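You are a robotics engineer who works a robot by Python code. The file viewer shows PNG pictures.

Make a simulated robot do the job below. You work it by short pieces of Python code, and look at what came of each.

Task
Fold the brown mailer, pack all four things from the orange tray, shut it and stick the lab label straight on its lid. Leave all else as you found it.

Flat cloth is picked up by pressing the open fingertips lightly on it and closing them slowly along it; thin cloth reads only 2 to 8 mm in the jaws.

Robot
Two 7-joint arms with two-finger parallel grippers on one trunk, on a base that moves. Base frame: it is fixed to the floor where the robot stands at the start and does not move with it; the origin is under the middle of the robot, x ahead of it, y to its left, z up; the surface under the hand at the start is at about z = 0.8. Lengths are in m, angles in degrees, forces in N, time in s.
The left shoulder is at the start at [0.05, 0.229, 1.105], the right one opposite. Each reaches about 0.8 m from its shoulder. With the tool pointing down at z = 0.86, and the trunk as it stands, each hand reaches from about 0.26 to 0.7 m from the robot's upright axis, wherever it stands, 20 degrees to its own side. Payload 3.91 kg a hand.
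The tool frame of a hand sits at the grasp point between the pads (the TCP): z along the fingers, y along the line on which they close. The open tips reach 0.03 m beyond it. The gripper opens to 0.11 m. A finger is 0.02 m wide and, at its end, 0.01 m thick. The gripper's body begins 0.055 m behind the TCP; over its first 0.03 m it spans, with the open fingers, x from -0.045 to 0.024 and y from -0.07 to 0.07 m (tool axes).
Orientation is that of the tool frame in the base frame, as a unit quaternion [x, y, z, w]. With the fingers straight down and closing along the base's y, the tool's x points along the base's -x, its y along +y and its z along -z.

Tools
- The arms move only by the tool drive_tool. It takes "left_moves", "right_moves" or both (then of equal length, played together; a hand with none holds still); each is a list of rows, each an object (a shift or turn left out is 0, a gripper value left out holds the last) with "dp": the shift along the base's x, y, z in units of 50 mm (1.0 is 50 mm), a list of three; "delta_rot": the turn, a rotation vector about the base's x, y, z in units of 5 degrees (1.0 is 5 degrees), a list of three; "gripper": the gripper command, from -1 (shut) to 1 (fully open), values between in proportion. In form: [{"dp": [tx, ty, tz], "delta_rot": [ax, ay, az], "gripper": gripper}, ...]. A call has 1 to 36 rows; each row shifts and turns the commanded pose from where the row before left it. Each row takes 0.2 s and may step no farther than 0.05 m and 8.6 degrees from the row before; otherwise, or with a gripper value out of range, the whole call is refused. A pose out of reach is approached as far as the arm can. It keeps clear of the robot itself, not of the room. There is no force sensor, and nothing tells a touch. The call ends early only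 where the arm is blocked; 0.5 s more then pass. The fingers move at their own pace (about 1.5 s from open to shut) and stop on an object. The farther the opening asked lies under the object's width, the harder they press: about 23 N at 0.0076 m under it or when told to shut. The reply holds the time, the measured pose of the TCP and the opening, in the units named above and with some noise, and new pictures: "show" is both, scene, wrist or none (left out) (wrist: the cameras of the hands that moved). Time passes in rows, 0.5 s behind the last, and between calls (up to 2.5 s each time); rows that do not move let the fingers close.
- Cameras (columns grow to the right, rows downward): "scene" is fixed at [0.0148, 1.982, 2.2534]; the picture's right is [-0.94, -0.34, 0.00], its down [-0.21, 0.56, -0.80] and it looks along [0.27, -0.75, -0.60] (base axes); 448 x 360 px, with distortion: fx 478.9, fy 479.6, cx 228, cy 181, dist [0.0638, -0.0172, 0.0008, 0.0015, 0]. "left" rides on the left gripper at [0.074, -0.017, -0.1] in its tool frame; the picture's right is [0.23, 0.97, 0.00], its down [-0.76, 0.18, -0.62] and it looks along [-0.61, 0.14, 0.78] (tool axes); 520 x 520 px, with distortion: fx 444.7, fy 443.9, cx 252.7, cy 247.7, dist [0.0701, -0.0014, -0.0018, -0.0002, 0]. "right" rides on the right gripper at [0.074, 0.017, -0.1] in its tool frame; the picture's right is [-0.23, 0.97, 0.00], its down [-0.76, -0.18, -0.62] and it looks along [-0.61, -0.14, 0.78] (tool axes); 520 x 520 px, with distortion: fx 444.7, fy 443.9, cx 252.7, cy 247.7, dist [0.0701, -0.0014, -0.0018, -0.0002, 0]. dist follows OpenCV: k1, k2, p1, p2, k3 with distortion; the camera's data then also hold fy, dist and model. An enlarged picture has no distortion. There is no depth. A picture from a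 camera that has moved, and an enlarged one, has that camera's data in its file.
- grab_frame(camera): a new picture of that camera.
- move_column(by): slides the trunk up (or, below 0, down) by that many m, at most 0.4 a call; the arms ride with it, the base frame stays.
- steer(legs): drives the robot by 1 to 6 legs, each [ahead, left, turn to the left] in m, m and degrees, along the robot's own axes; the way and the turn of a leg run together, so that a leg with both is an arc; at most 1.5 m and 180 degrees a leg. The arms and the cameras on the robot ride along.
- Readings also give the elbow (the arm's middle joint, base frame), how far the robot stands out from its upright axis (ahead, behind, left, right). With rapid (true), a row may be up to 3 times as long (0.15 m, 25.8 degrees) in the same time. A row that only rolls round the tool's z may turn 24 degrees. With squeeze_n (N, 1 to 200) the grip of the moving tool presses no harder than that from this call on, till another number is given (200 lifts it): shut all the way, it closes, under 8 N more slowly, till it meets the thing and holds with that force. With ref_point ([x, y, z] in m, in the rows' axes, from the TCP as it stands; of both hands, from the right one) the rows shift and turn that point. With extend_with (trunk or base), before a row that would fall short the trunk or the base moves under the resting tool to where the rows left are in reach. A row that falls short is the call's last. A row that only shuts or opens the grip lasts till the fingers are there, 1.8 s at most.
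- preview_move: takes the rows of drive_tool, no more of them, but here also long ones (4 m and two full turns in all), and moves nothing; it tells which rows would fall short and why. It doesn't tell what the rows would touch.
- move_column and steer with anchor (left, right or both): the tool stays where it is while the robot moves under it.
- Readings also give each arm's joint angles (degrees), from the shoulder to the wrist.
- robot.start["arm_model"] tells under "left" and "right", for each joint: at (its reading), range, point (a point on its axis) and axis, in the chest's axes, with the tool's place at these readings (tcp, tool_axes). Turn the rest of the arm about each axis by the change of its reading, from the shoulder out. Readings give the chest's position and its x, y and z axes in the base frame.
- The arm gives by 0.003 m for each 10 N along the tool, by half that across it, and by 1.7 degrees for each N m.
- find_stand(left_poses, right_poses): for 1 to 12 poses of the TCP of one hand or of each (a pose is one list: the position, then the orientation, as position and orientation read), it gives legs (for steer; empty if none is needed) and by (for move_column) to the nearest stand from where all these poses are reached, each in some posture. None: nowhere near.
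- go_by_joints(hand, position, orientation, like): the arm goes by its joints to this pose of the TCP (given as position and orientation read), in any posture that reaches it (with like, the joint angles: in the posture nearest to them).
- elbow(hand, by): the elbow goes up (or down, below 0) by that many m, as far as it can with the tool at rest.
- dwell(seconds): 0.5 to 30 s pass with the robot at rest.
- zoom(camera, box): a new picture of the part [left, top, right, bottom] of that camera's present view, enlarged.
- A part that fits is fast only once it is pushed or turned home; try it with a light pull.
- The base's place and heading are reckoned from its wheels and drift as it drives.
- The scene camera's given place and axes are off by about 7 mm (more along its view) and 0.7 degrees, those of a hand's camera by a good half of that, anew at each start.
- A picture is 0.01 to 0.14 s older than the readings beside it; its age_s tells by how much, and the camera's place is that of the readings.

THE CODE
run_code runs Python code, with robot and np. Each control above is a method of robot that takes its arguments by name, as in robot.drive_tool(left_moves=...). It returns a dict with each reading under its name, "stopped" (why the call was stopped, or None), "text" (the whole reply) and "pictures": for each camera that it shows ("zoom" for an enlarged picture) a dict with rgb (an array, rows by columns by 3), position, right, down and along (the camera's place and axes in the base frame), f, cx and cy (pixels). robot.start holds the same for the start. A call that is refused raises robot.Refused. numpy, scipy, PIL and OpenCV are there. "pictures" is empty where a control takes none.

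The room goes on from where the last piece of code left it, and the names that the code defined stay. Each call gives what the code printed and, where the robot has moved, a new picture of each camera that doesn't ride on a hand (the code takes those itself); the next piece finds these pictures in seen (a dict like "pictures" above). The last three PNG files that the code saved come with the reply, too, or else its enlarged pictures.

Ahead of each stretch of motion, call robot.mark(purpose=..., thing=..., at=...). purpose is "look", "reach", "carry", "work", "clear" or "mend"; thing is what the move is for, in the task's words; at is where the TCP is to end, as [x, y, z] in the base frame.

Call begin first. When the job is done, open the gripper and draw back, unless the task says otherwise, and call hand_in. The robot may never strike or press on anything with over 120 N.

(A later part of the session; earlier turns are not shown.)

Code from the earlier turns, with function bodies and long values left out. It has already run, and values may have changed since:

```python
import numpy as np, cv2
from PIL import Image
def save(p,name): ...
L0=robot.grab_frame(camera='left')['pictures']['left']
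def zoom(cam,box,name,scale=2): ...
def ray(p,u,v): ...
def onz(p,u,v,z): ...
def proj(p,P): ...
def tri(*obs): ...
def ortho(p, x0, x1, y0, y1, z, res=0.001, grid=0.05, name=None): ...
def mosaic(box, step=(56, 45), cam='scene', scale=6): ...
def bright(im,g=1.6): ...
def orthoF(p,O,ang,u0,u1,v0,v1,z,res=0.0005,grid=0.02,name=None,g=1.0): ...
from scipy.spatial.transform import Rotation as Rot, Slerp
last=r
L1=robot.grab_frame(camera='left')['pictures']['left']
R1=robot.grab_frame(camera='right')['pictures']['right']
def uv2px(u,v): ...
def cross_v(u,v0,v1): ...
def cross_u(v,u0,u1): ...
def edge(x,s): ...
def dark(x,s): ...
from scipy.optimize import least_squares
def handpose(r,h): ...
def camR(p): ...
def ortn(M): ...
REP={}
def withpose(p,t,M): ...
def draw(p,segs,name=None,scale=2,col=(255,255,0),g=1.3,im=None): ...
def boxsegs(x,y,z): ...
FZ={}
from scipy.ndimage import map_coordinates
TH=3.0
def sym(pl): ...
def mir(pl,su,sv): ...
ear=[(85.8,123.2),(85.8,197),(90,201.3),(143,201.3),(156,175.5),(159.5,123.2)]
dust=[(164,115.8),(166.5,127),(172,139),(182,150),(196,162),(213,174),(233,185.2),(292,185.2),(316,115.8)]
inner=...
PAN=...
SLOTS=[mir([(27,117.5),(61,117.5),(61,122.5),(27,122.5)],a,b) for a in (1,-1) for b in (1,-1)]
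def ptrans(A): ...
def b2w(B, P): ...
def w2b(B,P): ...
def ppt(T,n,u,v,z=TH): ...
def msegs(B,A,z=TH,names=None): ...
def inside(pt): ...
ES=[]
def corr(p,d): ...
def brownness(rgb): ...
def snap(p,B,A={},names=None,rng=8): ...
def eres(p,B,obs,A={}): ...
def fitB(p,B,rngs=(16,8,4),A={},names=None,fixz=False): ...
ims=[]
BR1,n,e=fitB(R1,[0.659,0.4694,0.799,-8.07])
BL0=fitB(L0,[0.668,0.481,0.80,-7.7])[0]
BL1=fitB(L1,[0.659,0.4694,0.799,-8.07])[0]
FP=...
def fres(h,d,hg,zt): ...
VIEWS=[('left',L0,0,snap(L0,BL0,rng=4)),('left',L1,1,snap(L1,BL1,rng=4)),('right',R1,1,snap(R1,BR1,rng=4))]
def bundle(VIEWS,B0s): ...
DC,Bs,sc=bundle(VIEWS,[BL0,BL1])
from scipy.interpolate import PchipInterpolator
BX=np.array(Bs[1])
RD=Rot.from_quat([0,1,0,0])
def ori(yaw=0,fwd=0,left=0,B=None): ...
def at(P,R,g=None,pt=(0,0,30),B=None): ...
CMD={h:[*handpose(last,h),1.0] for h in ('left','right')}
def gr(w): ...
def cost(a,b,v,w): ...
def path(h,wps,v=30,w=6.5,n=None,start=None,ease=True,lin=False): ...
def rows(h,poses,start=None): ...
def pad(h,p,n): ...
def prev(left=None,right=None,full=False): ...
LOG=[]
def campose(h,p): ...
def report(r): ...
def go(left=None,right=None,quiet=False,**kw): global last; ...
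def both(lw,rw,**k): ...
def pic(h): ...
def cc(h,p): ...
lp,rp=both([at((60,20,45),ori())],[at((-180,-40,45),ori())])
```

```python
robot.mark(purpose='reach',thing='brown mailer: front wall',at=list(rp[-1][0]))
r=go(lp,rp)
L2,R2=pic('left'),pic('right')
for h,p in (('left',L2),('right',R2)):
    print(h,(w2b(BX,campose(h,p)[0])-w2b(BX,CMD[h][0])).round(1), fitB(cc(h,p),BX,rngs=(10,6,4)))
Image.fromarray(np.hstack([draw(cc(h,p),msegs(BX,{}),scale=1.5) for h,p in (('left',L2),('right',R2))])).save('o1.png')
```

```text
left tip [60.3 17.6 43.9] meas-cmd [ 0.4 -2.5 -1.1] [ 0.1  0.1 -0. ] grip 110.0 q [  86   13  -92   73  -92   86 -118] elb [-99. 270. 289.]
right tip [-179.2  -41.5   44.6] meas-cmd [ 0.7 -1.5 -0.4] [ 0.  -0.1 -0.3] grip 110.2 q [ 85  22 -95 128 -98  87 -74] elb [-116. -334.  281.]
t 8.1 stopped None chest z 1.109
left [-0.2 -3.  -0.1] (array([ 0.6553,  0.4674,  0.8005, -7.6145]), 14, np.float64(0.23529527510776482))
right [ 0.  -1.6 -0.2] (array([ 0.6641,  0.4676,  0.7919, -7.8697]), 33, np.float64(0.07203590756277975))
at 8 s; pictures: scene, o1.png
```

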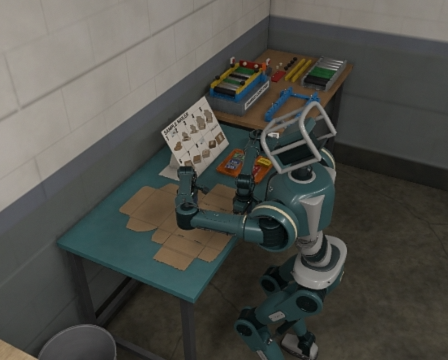

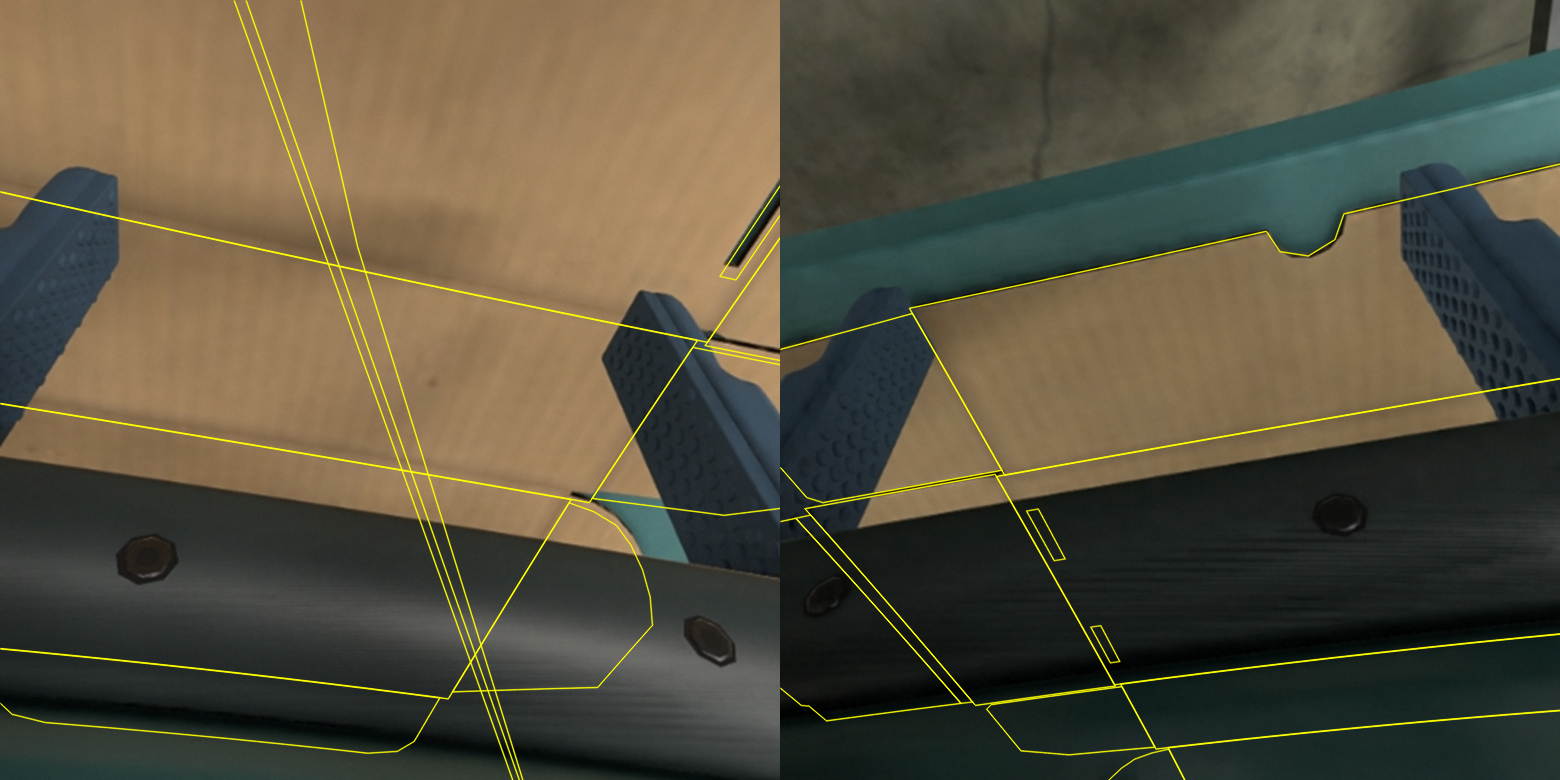

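```python
VIEWS+=[('left',L2,1,snap(cc('left',L2),[0.6555,0.4675,0.8005,-7.65],rng=5)),('right',R2,1,snap(cc('right',R2),BX,rng=5))]
DC,Bs,sc=bundle(VIEWS,[BL0,BL1])
for h,p in (('left',L2),('right',R2)):
    P,R=campose(h,p); CMD[h][0]=P
BX=np.array(Bs[1])
lp=path('left',[at((60,20,12),ori()),at((60,20,-3),ori())],v=[16,6])
rp=path('right',[at((-177,-40,10),ori())],n=len(lp))
robot.mark(purpose='reach',thing='brown mailer: hold its base down',at=list(lp[-1][0]))
r=go(lp,rp)
L3,R3=pic('left'),pic('right')
def cm():
    out={}
    for h in ('left','right'):
        p=pic(h); P,R=campose(h,p); out[h]=p
        print(h,'camtip',w2b(BX,P+R.apply([0,0,.03])).round(1),'cam-cmd',(w2b(BX,P)-w2b(BX,CMD[h][0])).round(1),Rot.from_euler('z',-BX[3],degrees=True).apply(np.degrees((R*CMD[h][1].inv()).as_rotvec())).round(2))
    return out
c=cm()
Image.fromarray(np.hstack([draw(cc(h,p),msegs(BX,{}),scale=1.5) for h,p in c.items()])).save('o1.png')
```

```text
{'left': array([-0.2713, -3.2554, -1.0056, -0.0479, -0.2922, -0.4533]), 'right': array([ 1.9259,  1.1391, -7.0437,  0.1831,  0.0154,  0.4853])}
1.9963366121455077
0.04868654233995074
scale
-0.7160015780935155
[[ 0.6637  0.4764  0.8026 -7.3425]
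 [ 0.657   0.468   0.8026 -7.8236]]
sd
[0.3002 0.4036 1.3007 0.0864 0.0971 0.0838 0.4294 0.5136 1.3103 0.1364 0.1312 0.0819 0.4844 0.4006 1.4057 0.1788 1.0495 0.8091 0.1274 0.8531 0.3601
 0.084 ]
med
0.2784829114526124
[[-0.0001 -0.064   0.0808 -0.022  -0.0417 -0.0306]
 [-0.0222 -0.0334  0.0857  0.0307  0.046  -0.0168]
 [-0.0482 -0.2882 -1.7546  0.0246 -0.004   0.013 ]
 [-0.082   1.8514  0.1296 -0.0282 -0.015   0.023 ]
 [-0.0454 -0.0629  0.1034  0.0028 -0.0017 -0.0275]]
left tip [60.4 21.   0.7] meas-cmd [0.4 1.  3.7] [ 0.  -0.1  0. ] grip 109.5 q [  82   13  -94   73  -95   82 -119] elb [-100.  272.  263.]
right tip [-176.3  -39.1    8.5] meas-cmd [ 0.7  0.9 -1.5] [ 0.  -0.1 -0.2] grip 110.2 q [  82   22  -99  126 -104   85  -74] elb [-116. -330.  260.]
t 9.6 stopped None chest z 1.1091
left camtip [60.3 20.5  0.6] cam-cmd [0.3 0.4 3.6] [0.12 0.01 0.28]
right camtip [-177.9  -40.3    8.4] cam-cmd [-0.8 -0.3 -1.6] [ 0.07  0.06 -0.04]
at 10 s; pictures: scene, o1.png
```

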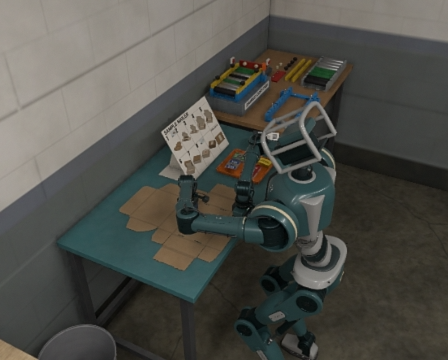

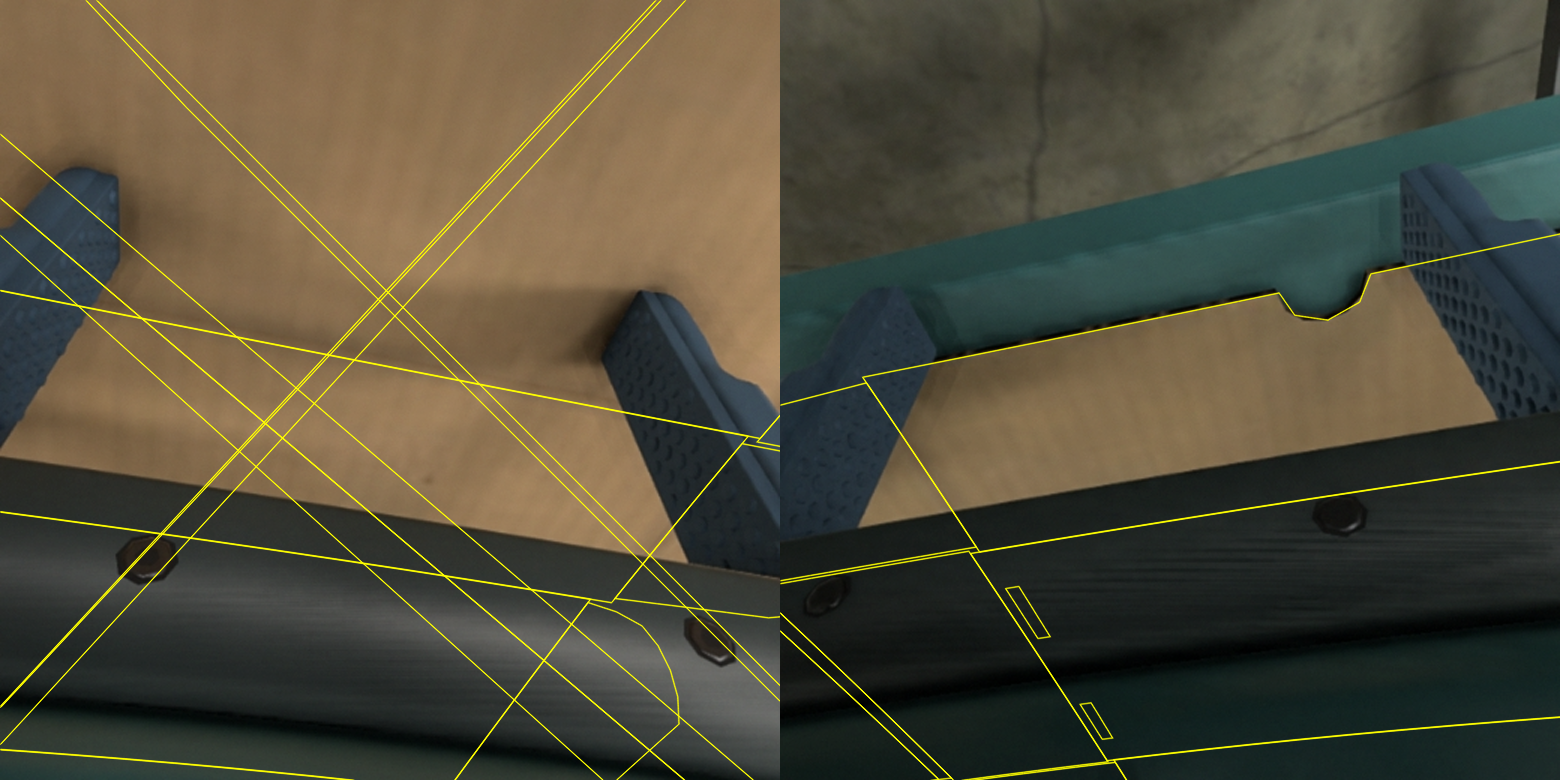

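```python
def bundle(VIEWS,B0s,zfix=0.8006):
    nb=len(B0s)
    def un(x): 
        D={'left':x[:6],'right':x[6:12]}; hg,zt,z,sc=x[12:16]
        Bs=[[B0s[i][0]+x[16+3*i]/1000,B0s[i][1]+x[17+3*i]/1000,zfix+z/1000,B0s[i][3]+x[18+3*i]] for i in range(nb)]
        return D,hg,zt,sc,Bs,x[16+3*nb:].reshape(-1,6)
    def f(x):
        D,hg,zt,sc,Bs,E=un(x); r=[]
        for (h,p,i,obs),e in zip(VIEWS,E):
            r.append(eres(corr(p,D[h]+e),Bs[i],[(n,c*(1+sc/100),a,b) for n,c,a,b in obs])/0.8); r.append(e/np.array([.6,.6,.6,.12,.12,.12]))
        for h in D: r+= [fres(h,D[h],hg+55,zt+30)/0.6, D[h]/np.array([2.5,2.5,4,.3,.3,.3])]
        r.append([(hg-0.5)/0.7,zt/0.4,sc/0.5,x[14]/0.3]); return np.concatenate(r)
    s=least_squares(f,np.zeros(16+3*nb+6*len(VIEWS)),loss='soft_l1'); D,hg,zt,sc,Bs,E=un(s.x)
    print(D,hg,zt,'scale',sc,np.array(Bs),'med',np.median(np.abs(s.fun)),sep='\n'); print(E.round(2))
    return D,Bs,sc
VIEWS+=[('right',R3,1,snap(cc('right',R3),BX,rng=5))]
DC,Bs,sc=bundle(VIEWS,[BL0,BL1]); BX=np.array(Bs[1])
c=cm()
z=robot.zoom(camera='right',box=[60,110,460,290])['pictures']['zoom']
P,R=campose('right',c['right'])
def fsegs(P,R,w): return [(P+R.apply(a),P+R.apply(b)) for s in (1,-1) for a,b in boxsegs((-.01,.01),(s*w/2,s*(w/2+.01)),(0.0,.03))]
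im=draw(cc('right',z),msegs(BX,{},names=['F'])+msegs(BX,{},z=0,names=['F']),scale=3)
draw(cc('right',z),fsegs(P,R,0.11),scale=3,im=im,col=(255,0,0),name='o1.png');
```

```text
{'left': array([-0.3473, -3.458 , -0.0997, -0.0534, -0.271 , -0.4076]), 'right': array([ 2.061 ,  0.8367, -5.995 ,  0.1549, -0.0249,  0.4362])}
1.6583173345849003
0.1459477509091226
scale
-0.4403133582572635
[[ 0.6649  0.4768  0.8007 -7.3651]
 [ 0.6576  0.4677  0.8007 -7.8069]]
med
0.24483267319790258
[[-0.   -0.12  0.16 -0.02 -0.09 -0.06]
 [ 0.04  0.05  0.06  0.03  0.1  -0.04]
 [-0.19 -0.39 -1.65  0.05 -0.01  0.03]
 [-0.26  1.13  0.32 -0.07 -0.06  0.04]
 [-0.21 -0.55  0.12  0.06 -0.03 -0.03]
 [ 0.29  0.08  0.18 -0.01  0.03 -0.08]]
left camtip [59.7 20.6  2.6] cam-cmd [0.3 0.4 3.6] [0.12 0.01 0.28]
right camtip [-178.5  -40.1   10.3] cam-cmd [-0.8 -0.3 -1.6] [ 0.07  0.06 -0.04]
at 10 s; pictures: o1.png
```

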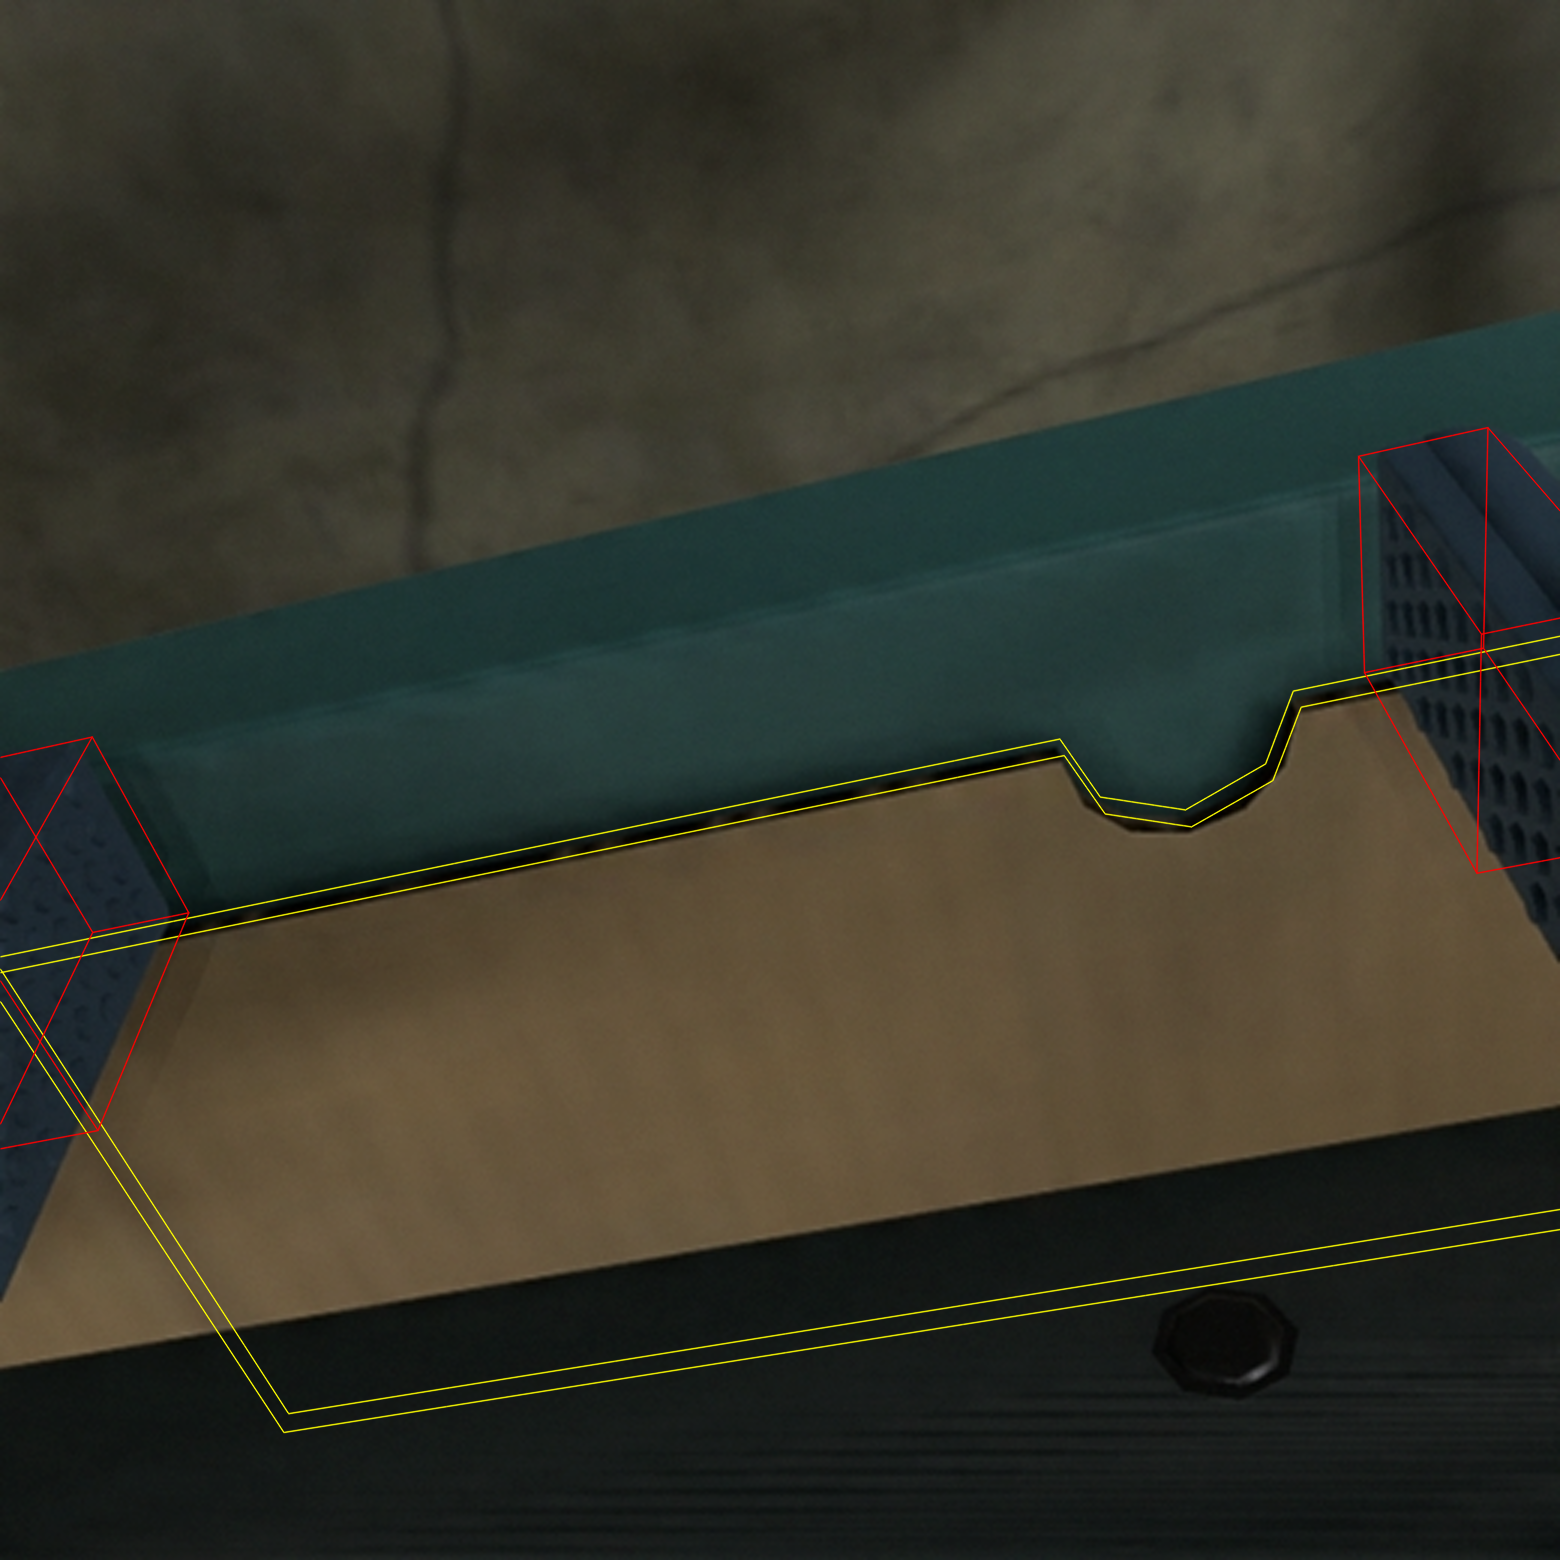

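```python
def show(c,A={},name='o1.png',scale=1.5,names=None,B=None):
    Image.fromarray(np.hstack([draw(cc(h,p),msegs(BX if B is None else B,A,names=names),scale=scale) if A is not None else draw(p,[],scale=scale) for h,p in c.items()])).save(name)
def arcF(th,r,off=0.0):
    t=np.radians(th); return (-83-r*np.cos(t)-off*np.sin(t),-40,1.5+r*np.sin(t)-off*np.cos(t))
tipF=(-10,0,30)
rp=path('right',[at((-166,-40,0.3),ori(),pt=tipF),at((-158.6,-40,0.3),ori(),pt=tipF)],v=[5,3],lin=True)
rp+=path('right',[at(arcF(t,75.6,1.2),ori(),pt=tipF) for t in (3,6,10,15,20)],v=5,start=rp[-1])
lp=path('left',[(CMD['left'][0]+[0,0,-0.0025],CMD['left'][1],None)],n=3)
robot.mark(purpose='work',thing='brown mailer: fold the front wall up',at=list(rp[-1][0]))
r=go(lp,rp); c=cm(); show(c,{'F':20},names=['F','eFL','eFR'])
```

```text
left tip [59.8 21.2  2.5] meas-cmd [0.4 1.  6.1] [ 0.  -0.1  0. ] grip 109.5 q [  82   13  -94   73  -95   82 -119] elb [-100.  272.  265.]
right tip [-164.1  -39.1   24.5] meas-cmd [ 0.2  0.9 -1.7] [ 0.  -0.1 -0.2] grip 110.2 q [  83   22  -97  125 -101   86  -77] elb [-117. -335.  271.]
t 12.5 stopped None chest z 1.1086
left camtip [59.6 20.6  2.6] cam-cmd [0.2 0.4 6.1] [ 0.1  -0.02  0.28]
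right camtip [-165.3  -38.4   25.5] cam-cmd [-0.8  1.5 -0.8] [ 0.09 -0.08 -0.03]
at 13 s; pictures: scene, o1.png
```

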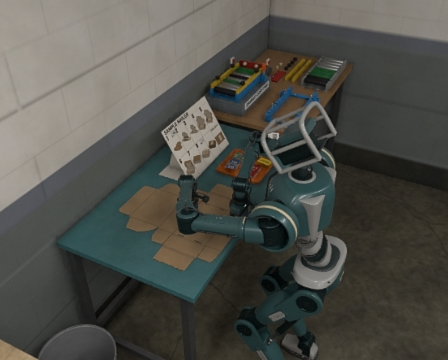

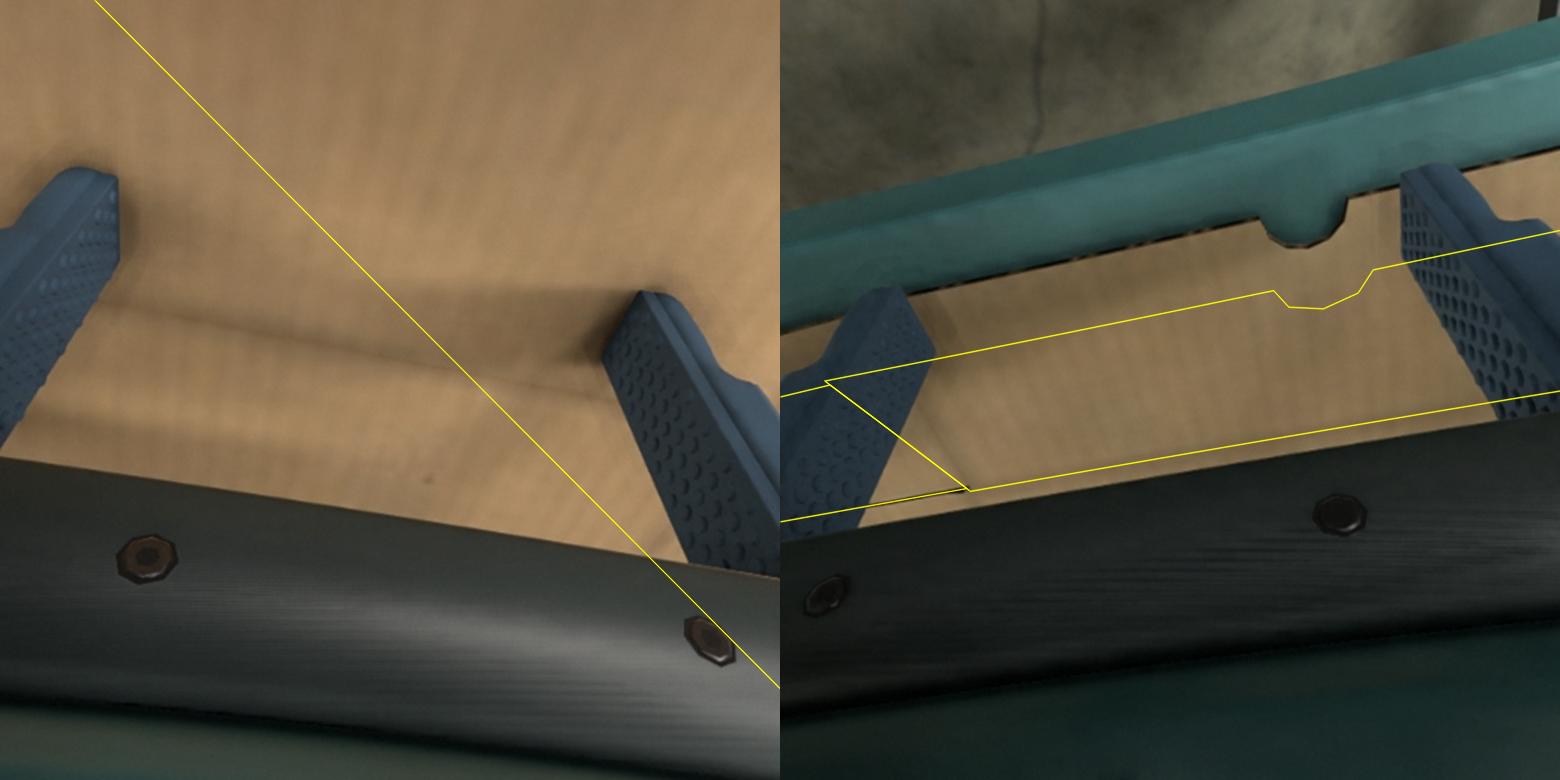

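```python
padO=(0,-55.5,30)
Ra=ori(yaw=-90,fwd=2.5)
rp=path('right',[at((-168,-55,12),Ra,pt=padO)],w=8)
rp+=path('right',[at((-165,-55,0),Ra,pt=padO),at((-157,-55,0),Ra,pt=padO)],v=[5,3],lin=True,start=rp[-1])
prev(None,rp)
robot.mark(purpose='mend',thing='brown mailer: pad on the front wall edge',at=list(rp[-1][0]))
r=go(None,rp); c=cm()
z=robot.zoom(camera='right',box=[0,130,200,330])['pictures']['zoom']
P,R=campose('right',c['right']); print(w2b(BX,P+R.apply(np.array(padO)/1000)))
draw(z,[],'o2.png',g=2); show(c,{},names=['F','eFL','eFR']);
```

```text
20 rows: every row is in reach
left tip [59.8 21.2  2.5] meas-cmd [0.4 1.  6.1] [ 0.  -0.1  0. ] grip 109.5 q [  82   13  -94   73  -95   82 -119] elb [-100.  272.  265.]
right tip [-104.9  -54.3    1.8] meas-cmd [-3.1  0.7 -0.6] [-0.   0.4  0. ] grip 110.2 q [  76   26  -92  116 -107   88    0] elb [-130. -355.  237.]
t 16.7 stopped None chest z 1.1086
left camtip [59.7 20.6  2.6] cam-cmd [0.2 0.4 6.2] [ 0.1  -0.04  0.28]
right camtip [-104.1  -53.4    2.1] cam-cmd [-2.4  1.6 -0.4] [0.03 0.26 0.17]
[-159.5185  -53.5842   -0.1114]
at 17 s; pictures: scene, o2.png, o1.png
```

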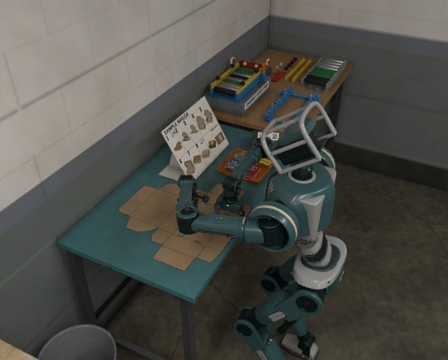

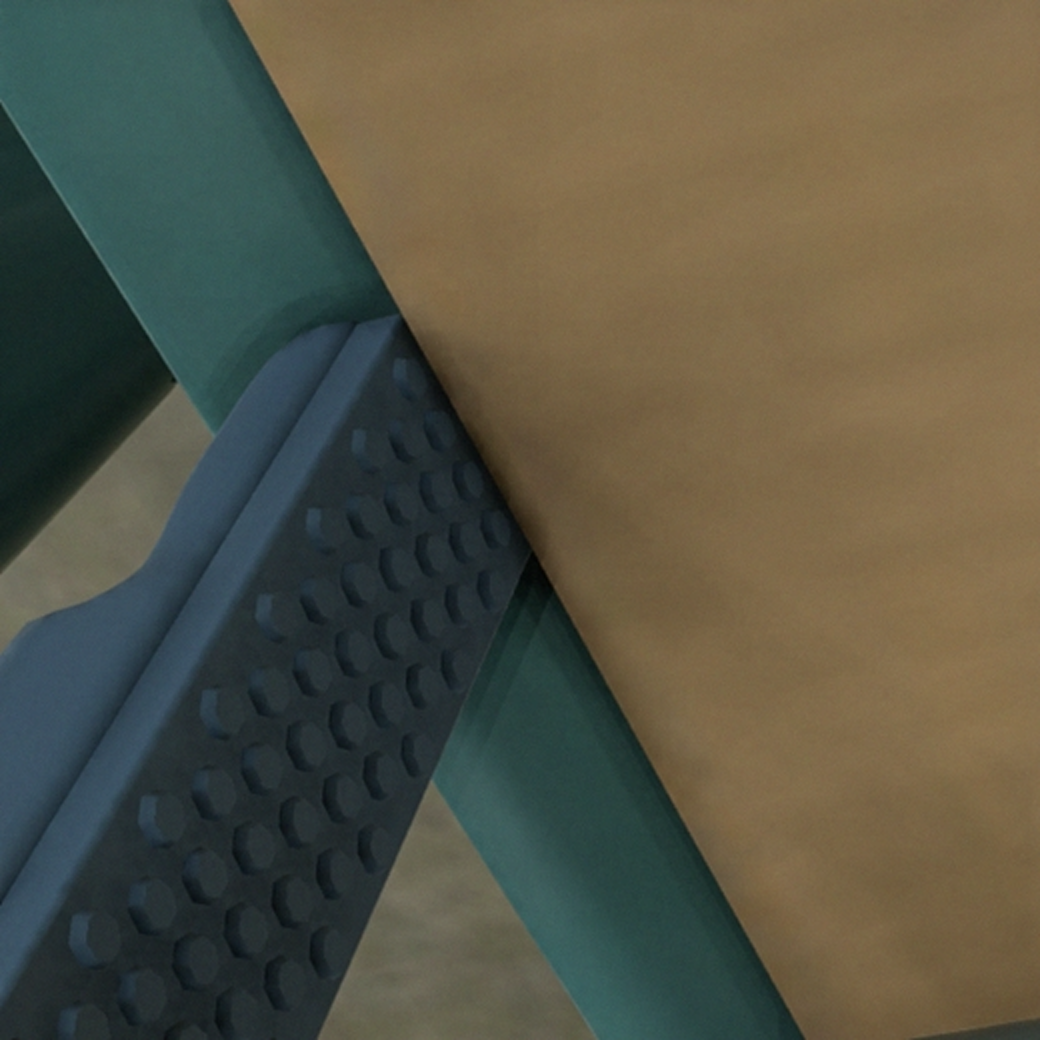

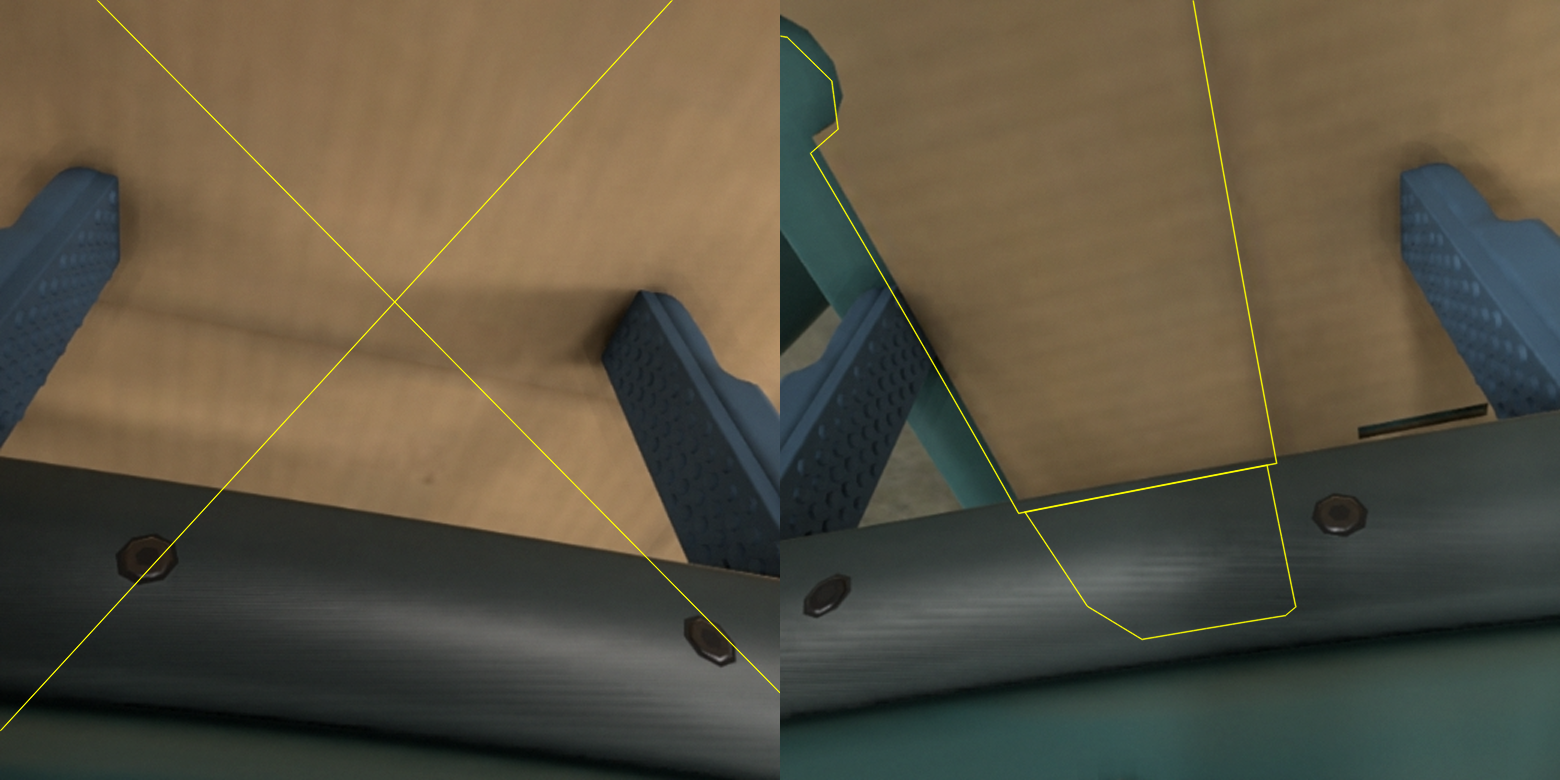

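```python
def arcF(th,r,off=0.0,v=-55):
    t=np.radians(th); return (-82-r*np.cos(t)-off*np.sin(t),v,1.5+r*np.sin(t)-off*np.cos(t))
rp=path('right',[at(arcF(t,75.0,1.5),Ra,pt=padO) for t in (4,8)],v=3)
robot.mark(purpose='work',thing='brown mailer: fold the front wall up',at=list(rp[-1][0]))
r=go(None,rp); c=cm()
z=robot.zoom(camera='right',box=[0,130,200,330])['pictures']['zoom']
P,R=campose('right',c['right']); print(w2b(BX,P+R.apply(np.array(padO)/1000)))
draw(z,[],'o2.png',g=2); show(c,{'F':8},names=['F','eFL','eFR']);
```

```text
left tip [59.8 21.2  2.5] meas-cmd [0.4 1.  6.1] [ 0.  -0.1  0. ] grip 109.5 q [  82   13  -94   73  -95   82 -119] elb [-100.  272.  265.]
right tip [-101.4  -54.7   12.2] meas-cmd [-0.3  0.3 -0.6] [-0.1  0.1  0.1] grip 110.2 q [  77   26  -91  116 -106   89    0] elb [-130. -351.  241.]
t 18.0 stopped None chest z 1.1086
left camtip [59.6 20.6  2.6] cam-cmd [0.2 0.4 6.1] [ 0.1  -0.02  0.28]
right camtip [-101.7  -52.6   12.3] cam-cmd [-0.6  2.4 -0.6] [-0.13  0.01  0.14]
[-157.1172  -52.7633    9.8996]
at 18 s; pictures: scene, o2.png, o1.png
```

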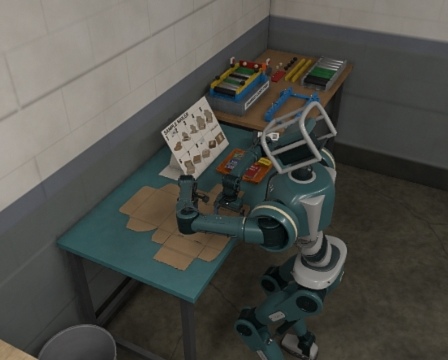

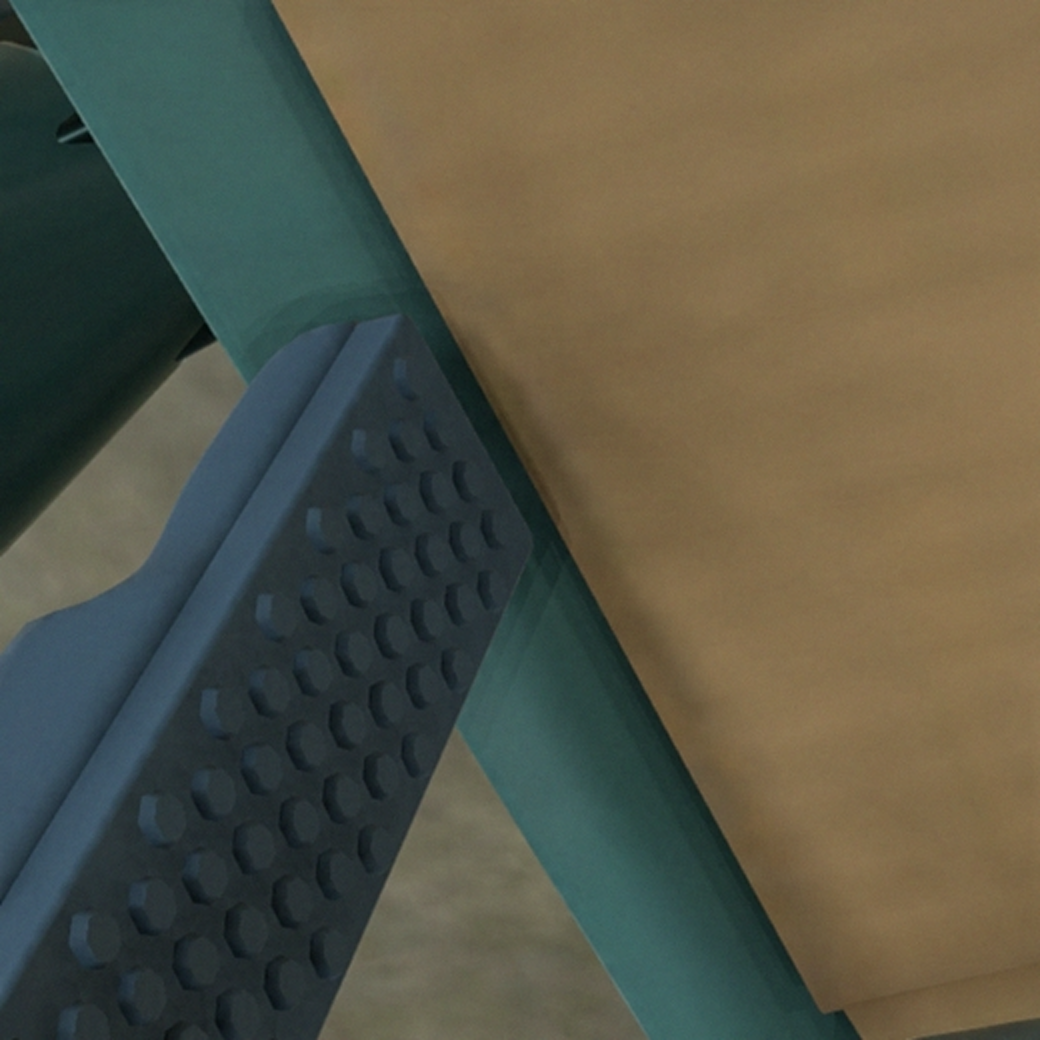

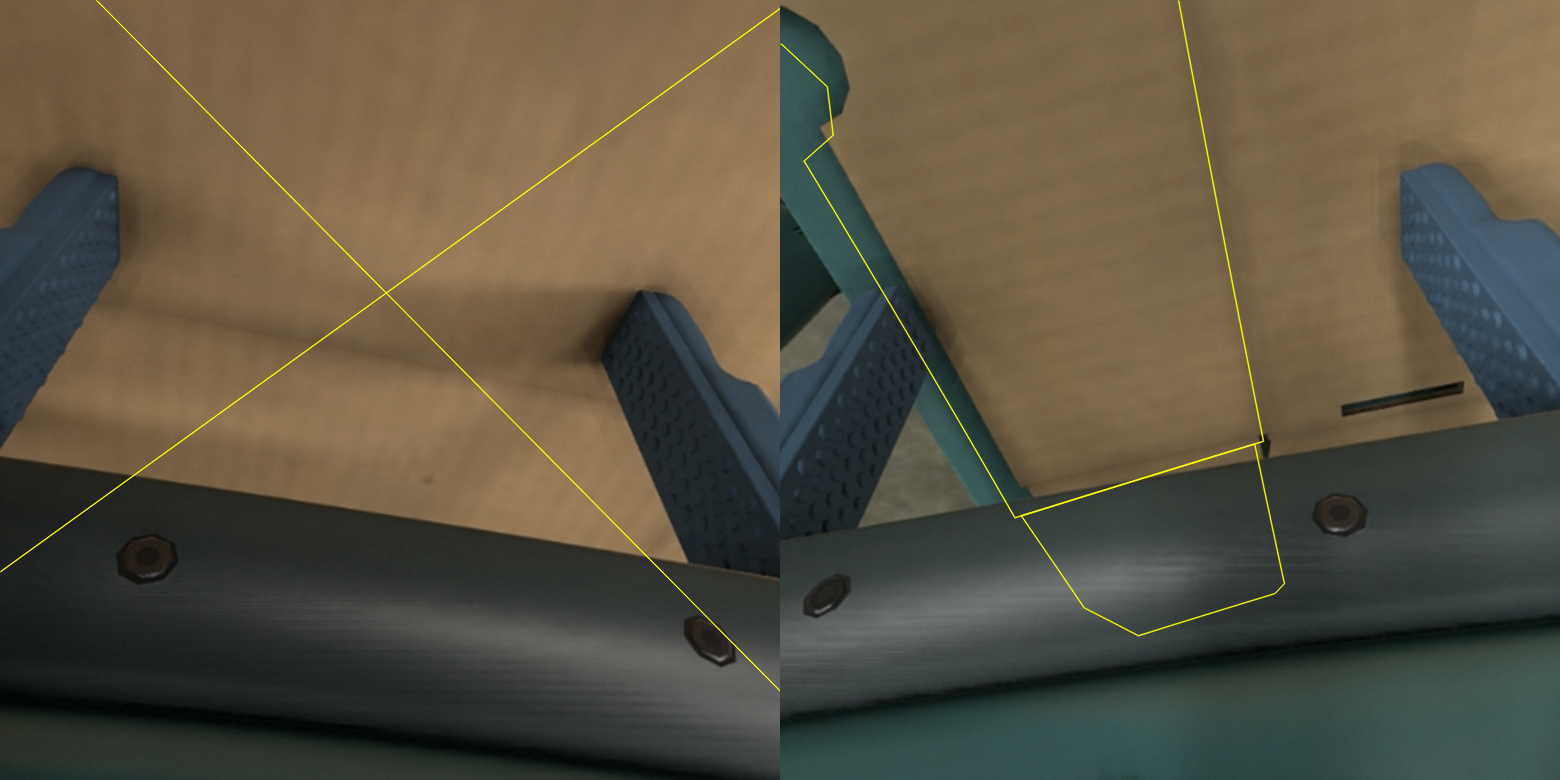

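```python
R5=c['right']
print(fitB(cc('right',R5),BX,rngs=(10,6,4),fixz=True))
z=robot.zoom(camera='right',box=[140,230,360,370])['pictures']['zoom']
draw(z,[],'o1.png',g=2)
zoom('scene',[215,200,260,260],'o2.png')
z=robot.zoom(camera='right',box=[0,0,130,130])['pictures']['zoom']
draw(z,[],'o3.png',g=2);
```

```text
(array([ 0.6598,  0.47  ,  0.8007, -7.8508]), 27, np.float64(0.3842162190752727))
at 18 s; pictures: o1.png, o2.png, o3.png
```

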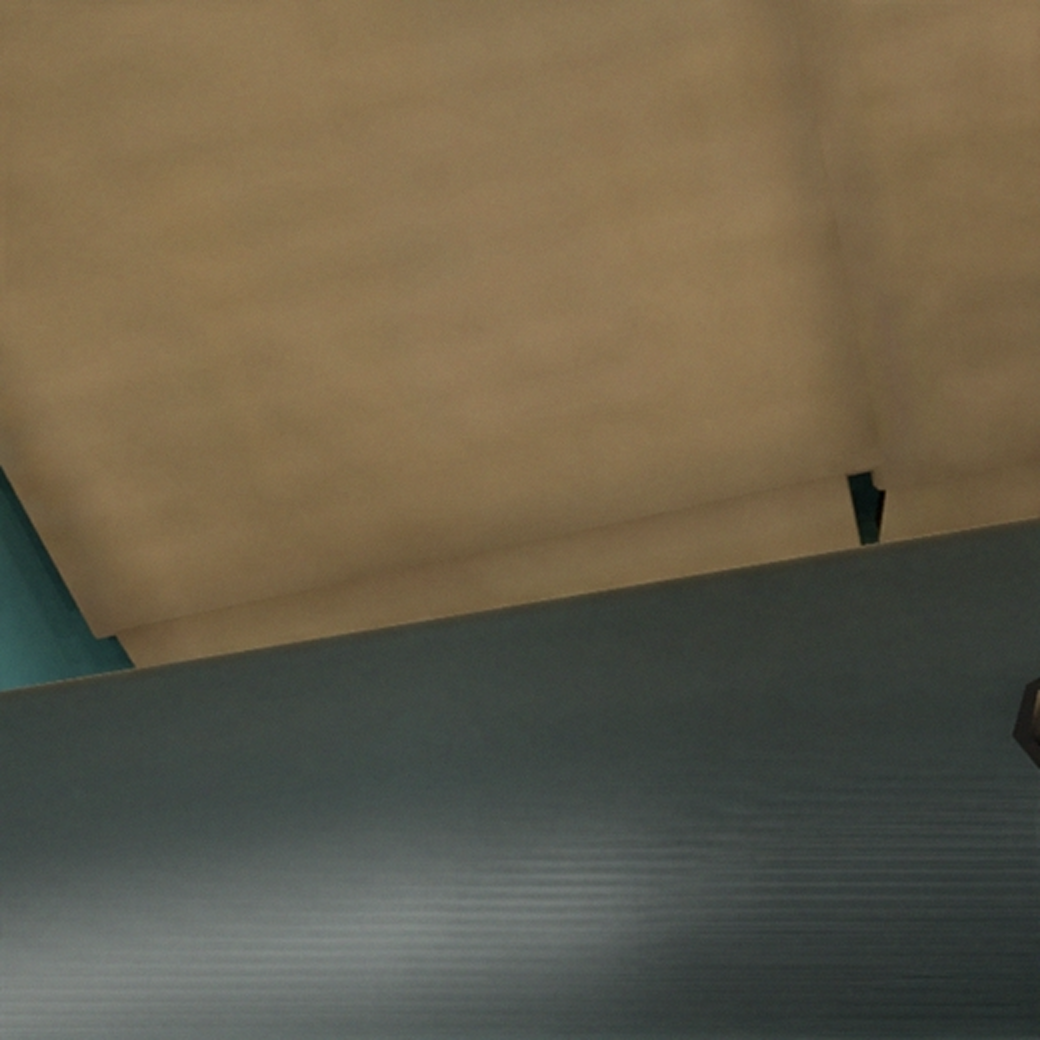

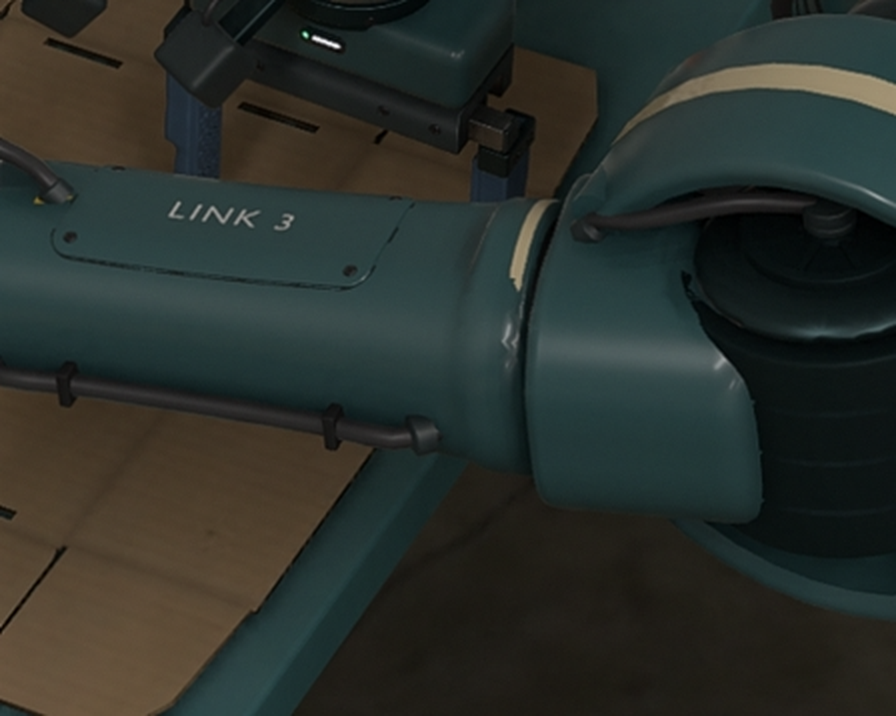

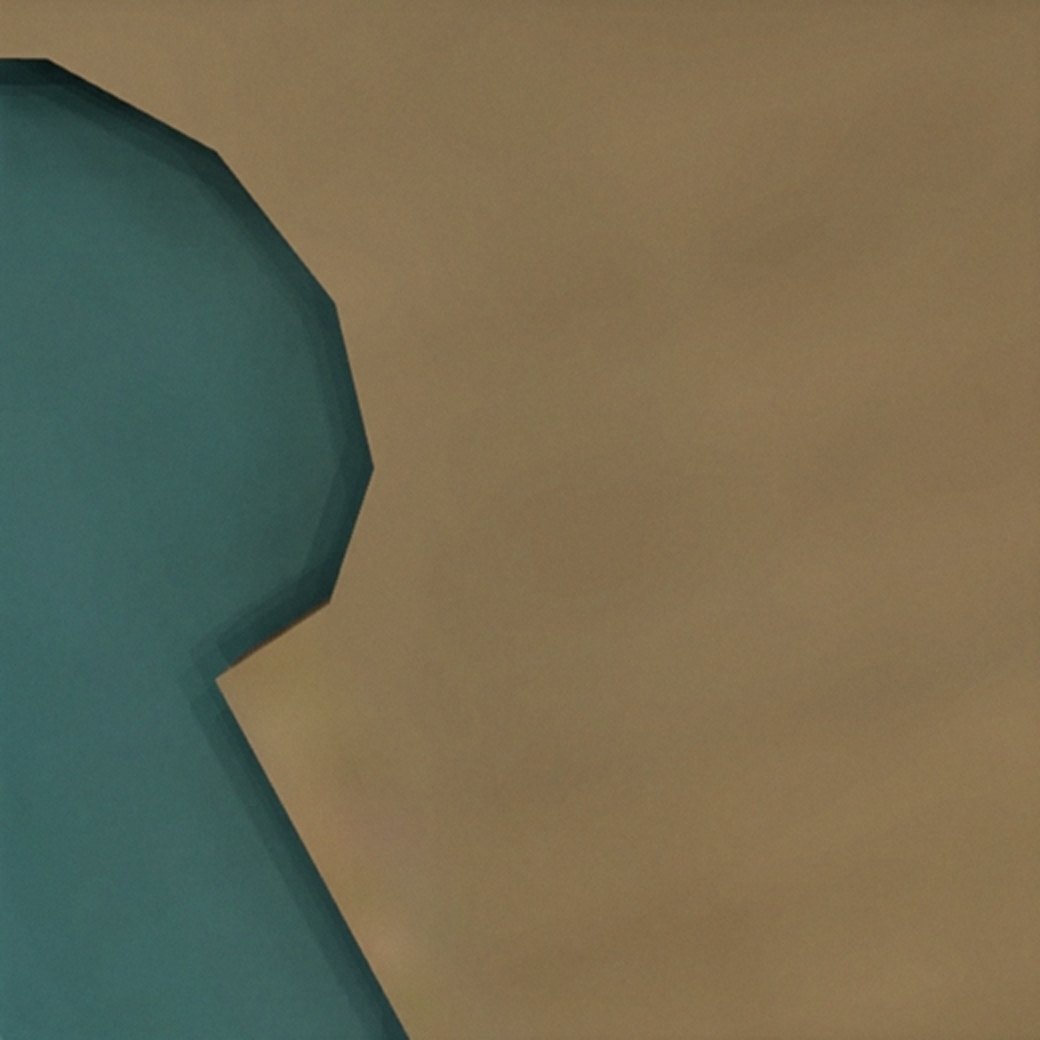

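```python
from scipy.spatial import cKDTree
def boxpts(x,y,z,s=6):
    g=[np.linspace(a,b,max(2,int(np.ceil(abs(b-a)/s))+1)) for a,b in (x,y,z)]
    X=np.stack(np.meshgrid(*g,indexing='ij'),-1); m=np.zeros(X.shape[:3],bool)
    m[[0,-1]]=True; m[:,[0,-1]]=True; m[:,:,[0,-1]]=True; return X[m]
def cyl(a,b,r,s=8):
    a,b=np.array(a,float),np.array(b,float); d=b-a; Ln=np.linalg.norm(d); d/=Ln
    e=np.cross(d,[0.3,0.5,0.81]); e/=np.linalg.norm(e); f=np.cross(d,e)
    t=np.linspace(0,Ln,max(2,int(Ln/s)+1)); an=np.linspace(0,2*np.pi,max(6,int(2*np.pi*r/s)),endpoint=False)
    return (a+t[:,None,None]*d+r*(np.cos(an)[:,None]*e+np.sin(an)[:,None]*f)).reshape(-1,3)
def handparts(h,w):
    g=w/2; s=-1 if h=='left' else 1; F=[]
    for k in (1,-1): F+=[boxpts((-10,10),(k*g,k*(g+10)),(8,30),4),boxpts((-11,11),(k*g,k*(g+15)),(-45,8),4),boxpts((-12,12),(k*g,k*(g+17)),(-56,-45),5)]
    return {'fing':np.vstack(F),'body':np.vstack([boxpts((-24,24),(-62,62),(-105,-55)),boxpts((-10,10),(-max(62,g+15),max(62,g+15)),(-72,-56)),boxpts((-45,-24),(-28,28),(-105,-58))]),
      'wrist':cyl((0,0,-105),(0,0,-230),42),'cam':np.vstack([boxpts((62,100),(s*17-20,s*17+22 if s>0 else s*17+20),(-128,-88)),cyl((80,s*17,-115),(35,s*8,-135),12)])}
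def hp_box(h,pose,elb=None,B=None):
    B=BX if B is None else B; P,R,g=pose; Rb=Rot.from_euler('z',-B[3],degrees=True)*R; p=w2b(B,P)
    D={k:Rb.apply(v)+p for k,v in handparts(h,(g+1)*55).items()}
    if elb is not None: D['fore']=cyl(Rb.apply([0,0,-190])+p,elb,42,12)
    return D
PPTS={}
for n,(par,pl,_,_) in PAN.items():
    q=np.array(pl,np.float32); lo,hi=q.min(0),q.max(0)
    G=[(u,v) for u in np.arange(lo[0],hi[0],4) for v in np.arange(lo[1],hi[1],4) if cv2.pointPolygonTest(q,(float(u),float(v)),False)>=0]
    for i in range(len(q)):
        a,b=q[i],q[(i+1)%len(q)]; G+=list(np.linspace(a,b,int(np.linalg.norm(b-a)/3)+2))
    G=np.array(G,float); PPTS[n]=np.c_[G,np.full(len(G),TH/2),np.ones(len(G))]
TEDGE=-183
def elbow_guess(h,pose):
    # nearest point on the elbow circle to the present elbow
    r=last; ch=np.array(r['chest position']); ax=np.array(r['chest axes']); yaw=np.radians(r['robot x, y, heading'][2])
    S=ch+Rot.from_euler('z',yaw).apply([0.05,0.229 if h=='left' else -0.229,0]); Wr=pose[0]+pose[1].apply([0,0,-0.19])
    d=Wr-S; Ln=min(np.linalg.norm(d),0.61); d/=np.linalg.norm(d); a=(0.3105**2-0.3007**2+Ln**2)/(2*Ln); rr=np.sqrt(max(0.3105**2-a*a,0))
    e=np.array(r[h+'_elbow'])-S; e-=d*(e@d); return w2b(BX,S+a*d+rr*e/np.linalg.norm(e))
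def check(left=None,right=None,Af=None,lim=12,step=1,Mf=None,skip=()):
    n=max(len(left or []),len(right or [])); Lp,Rp=pad('left',left,n),pad('right',right,n); worst={}
    def note(k,d,i):
        if d<lim and (k not in worst or d<worst[k][0]): worst[k]=(round(float(d),1),i)
    for i in range(0,n,step):
        H={h:hp_box(h,p[i],elbow_guess(h,p[i])) for h,p in (('left',Lp),('right',Rp))}
        Tr={h:{k:cKDTree(v) for k,v in H[h].items()} for h in H}
        for a in H['left']:
            for b in H['right']: note('L%s-R%s'%(a,b),Tr['left'][a].query(H['right'][b],distance_upper_bound=60)[0].min(),i)
        A=Af(i) if callable(Af) else Af
        if A is not None: T=ptrans(A); M=np.eye(4) if Mf is None else Mf(i)
        for h in H:
            for k,v in H[h].items():
                note('%s%s-table'%(h[0].upper(),k),np.where(v[:,0]>TEDGE,np.where(v[:,2]>0,v[:,2],np.maximum(v[:,2],TEDGE-v[:,0])),np.hypot(np.maximum(v[:,2],0),TEDGE-v[:,0])).min(),i)
                if A is not None:
                    for pn in PAN:
                        if pn in skip: continue
                        note('%s%s-%s'%(h[0].upper(),k,pn),Tr[h][k].query((PPTS[pn]@(M@T[pn]).T)[:,:3],distance_upper_bound=60)[0].min()-1.5,i)
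    print(n,'rows; close:',worst)
# the pose the blank will have after sliding
BX0=BX.copy(); SL=38.
BXn=BX.copy(); BXn[:2]=b2w(BX,(-SL+1.0,0,0))[:2]
lp=path('left',[(CMD['left'][0]+[0,0,0.002],CMD['left'][1],None)],n=1)
lp+=path('left',[(lp[-1][0]+b2w(BX,(-SL,0,0))-BX[:3],lp[-1][1],None)],n=8,start=lp[-1])
Rb=ori(yaw=-90,fwd=20)
rp=path('right',[at((-190,-75,16),ori(yaw=-90,fwd=14),pt=padO),at((-208,-85,4),Rb,pt=padO),at((-203,-85,-17),Rb,pt=padO)],n=9)
prev(lp,rp); check(lp,rp,None)
```

```text
9 rows: every row is in reach
9 rows; close: {'Lfing-table': (-1.6, 0)}
at 18 s; pictures: scene
```

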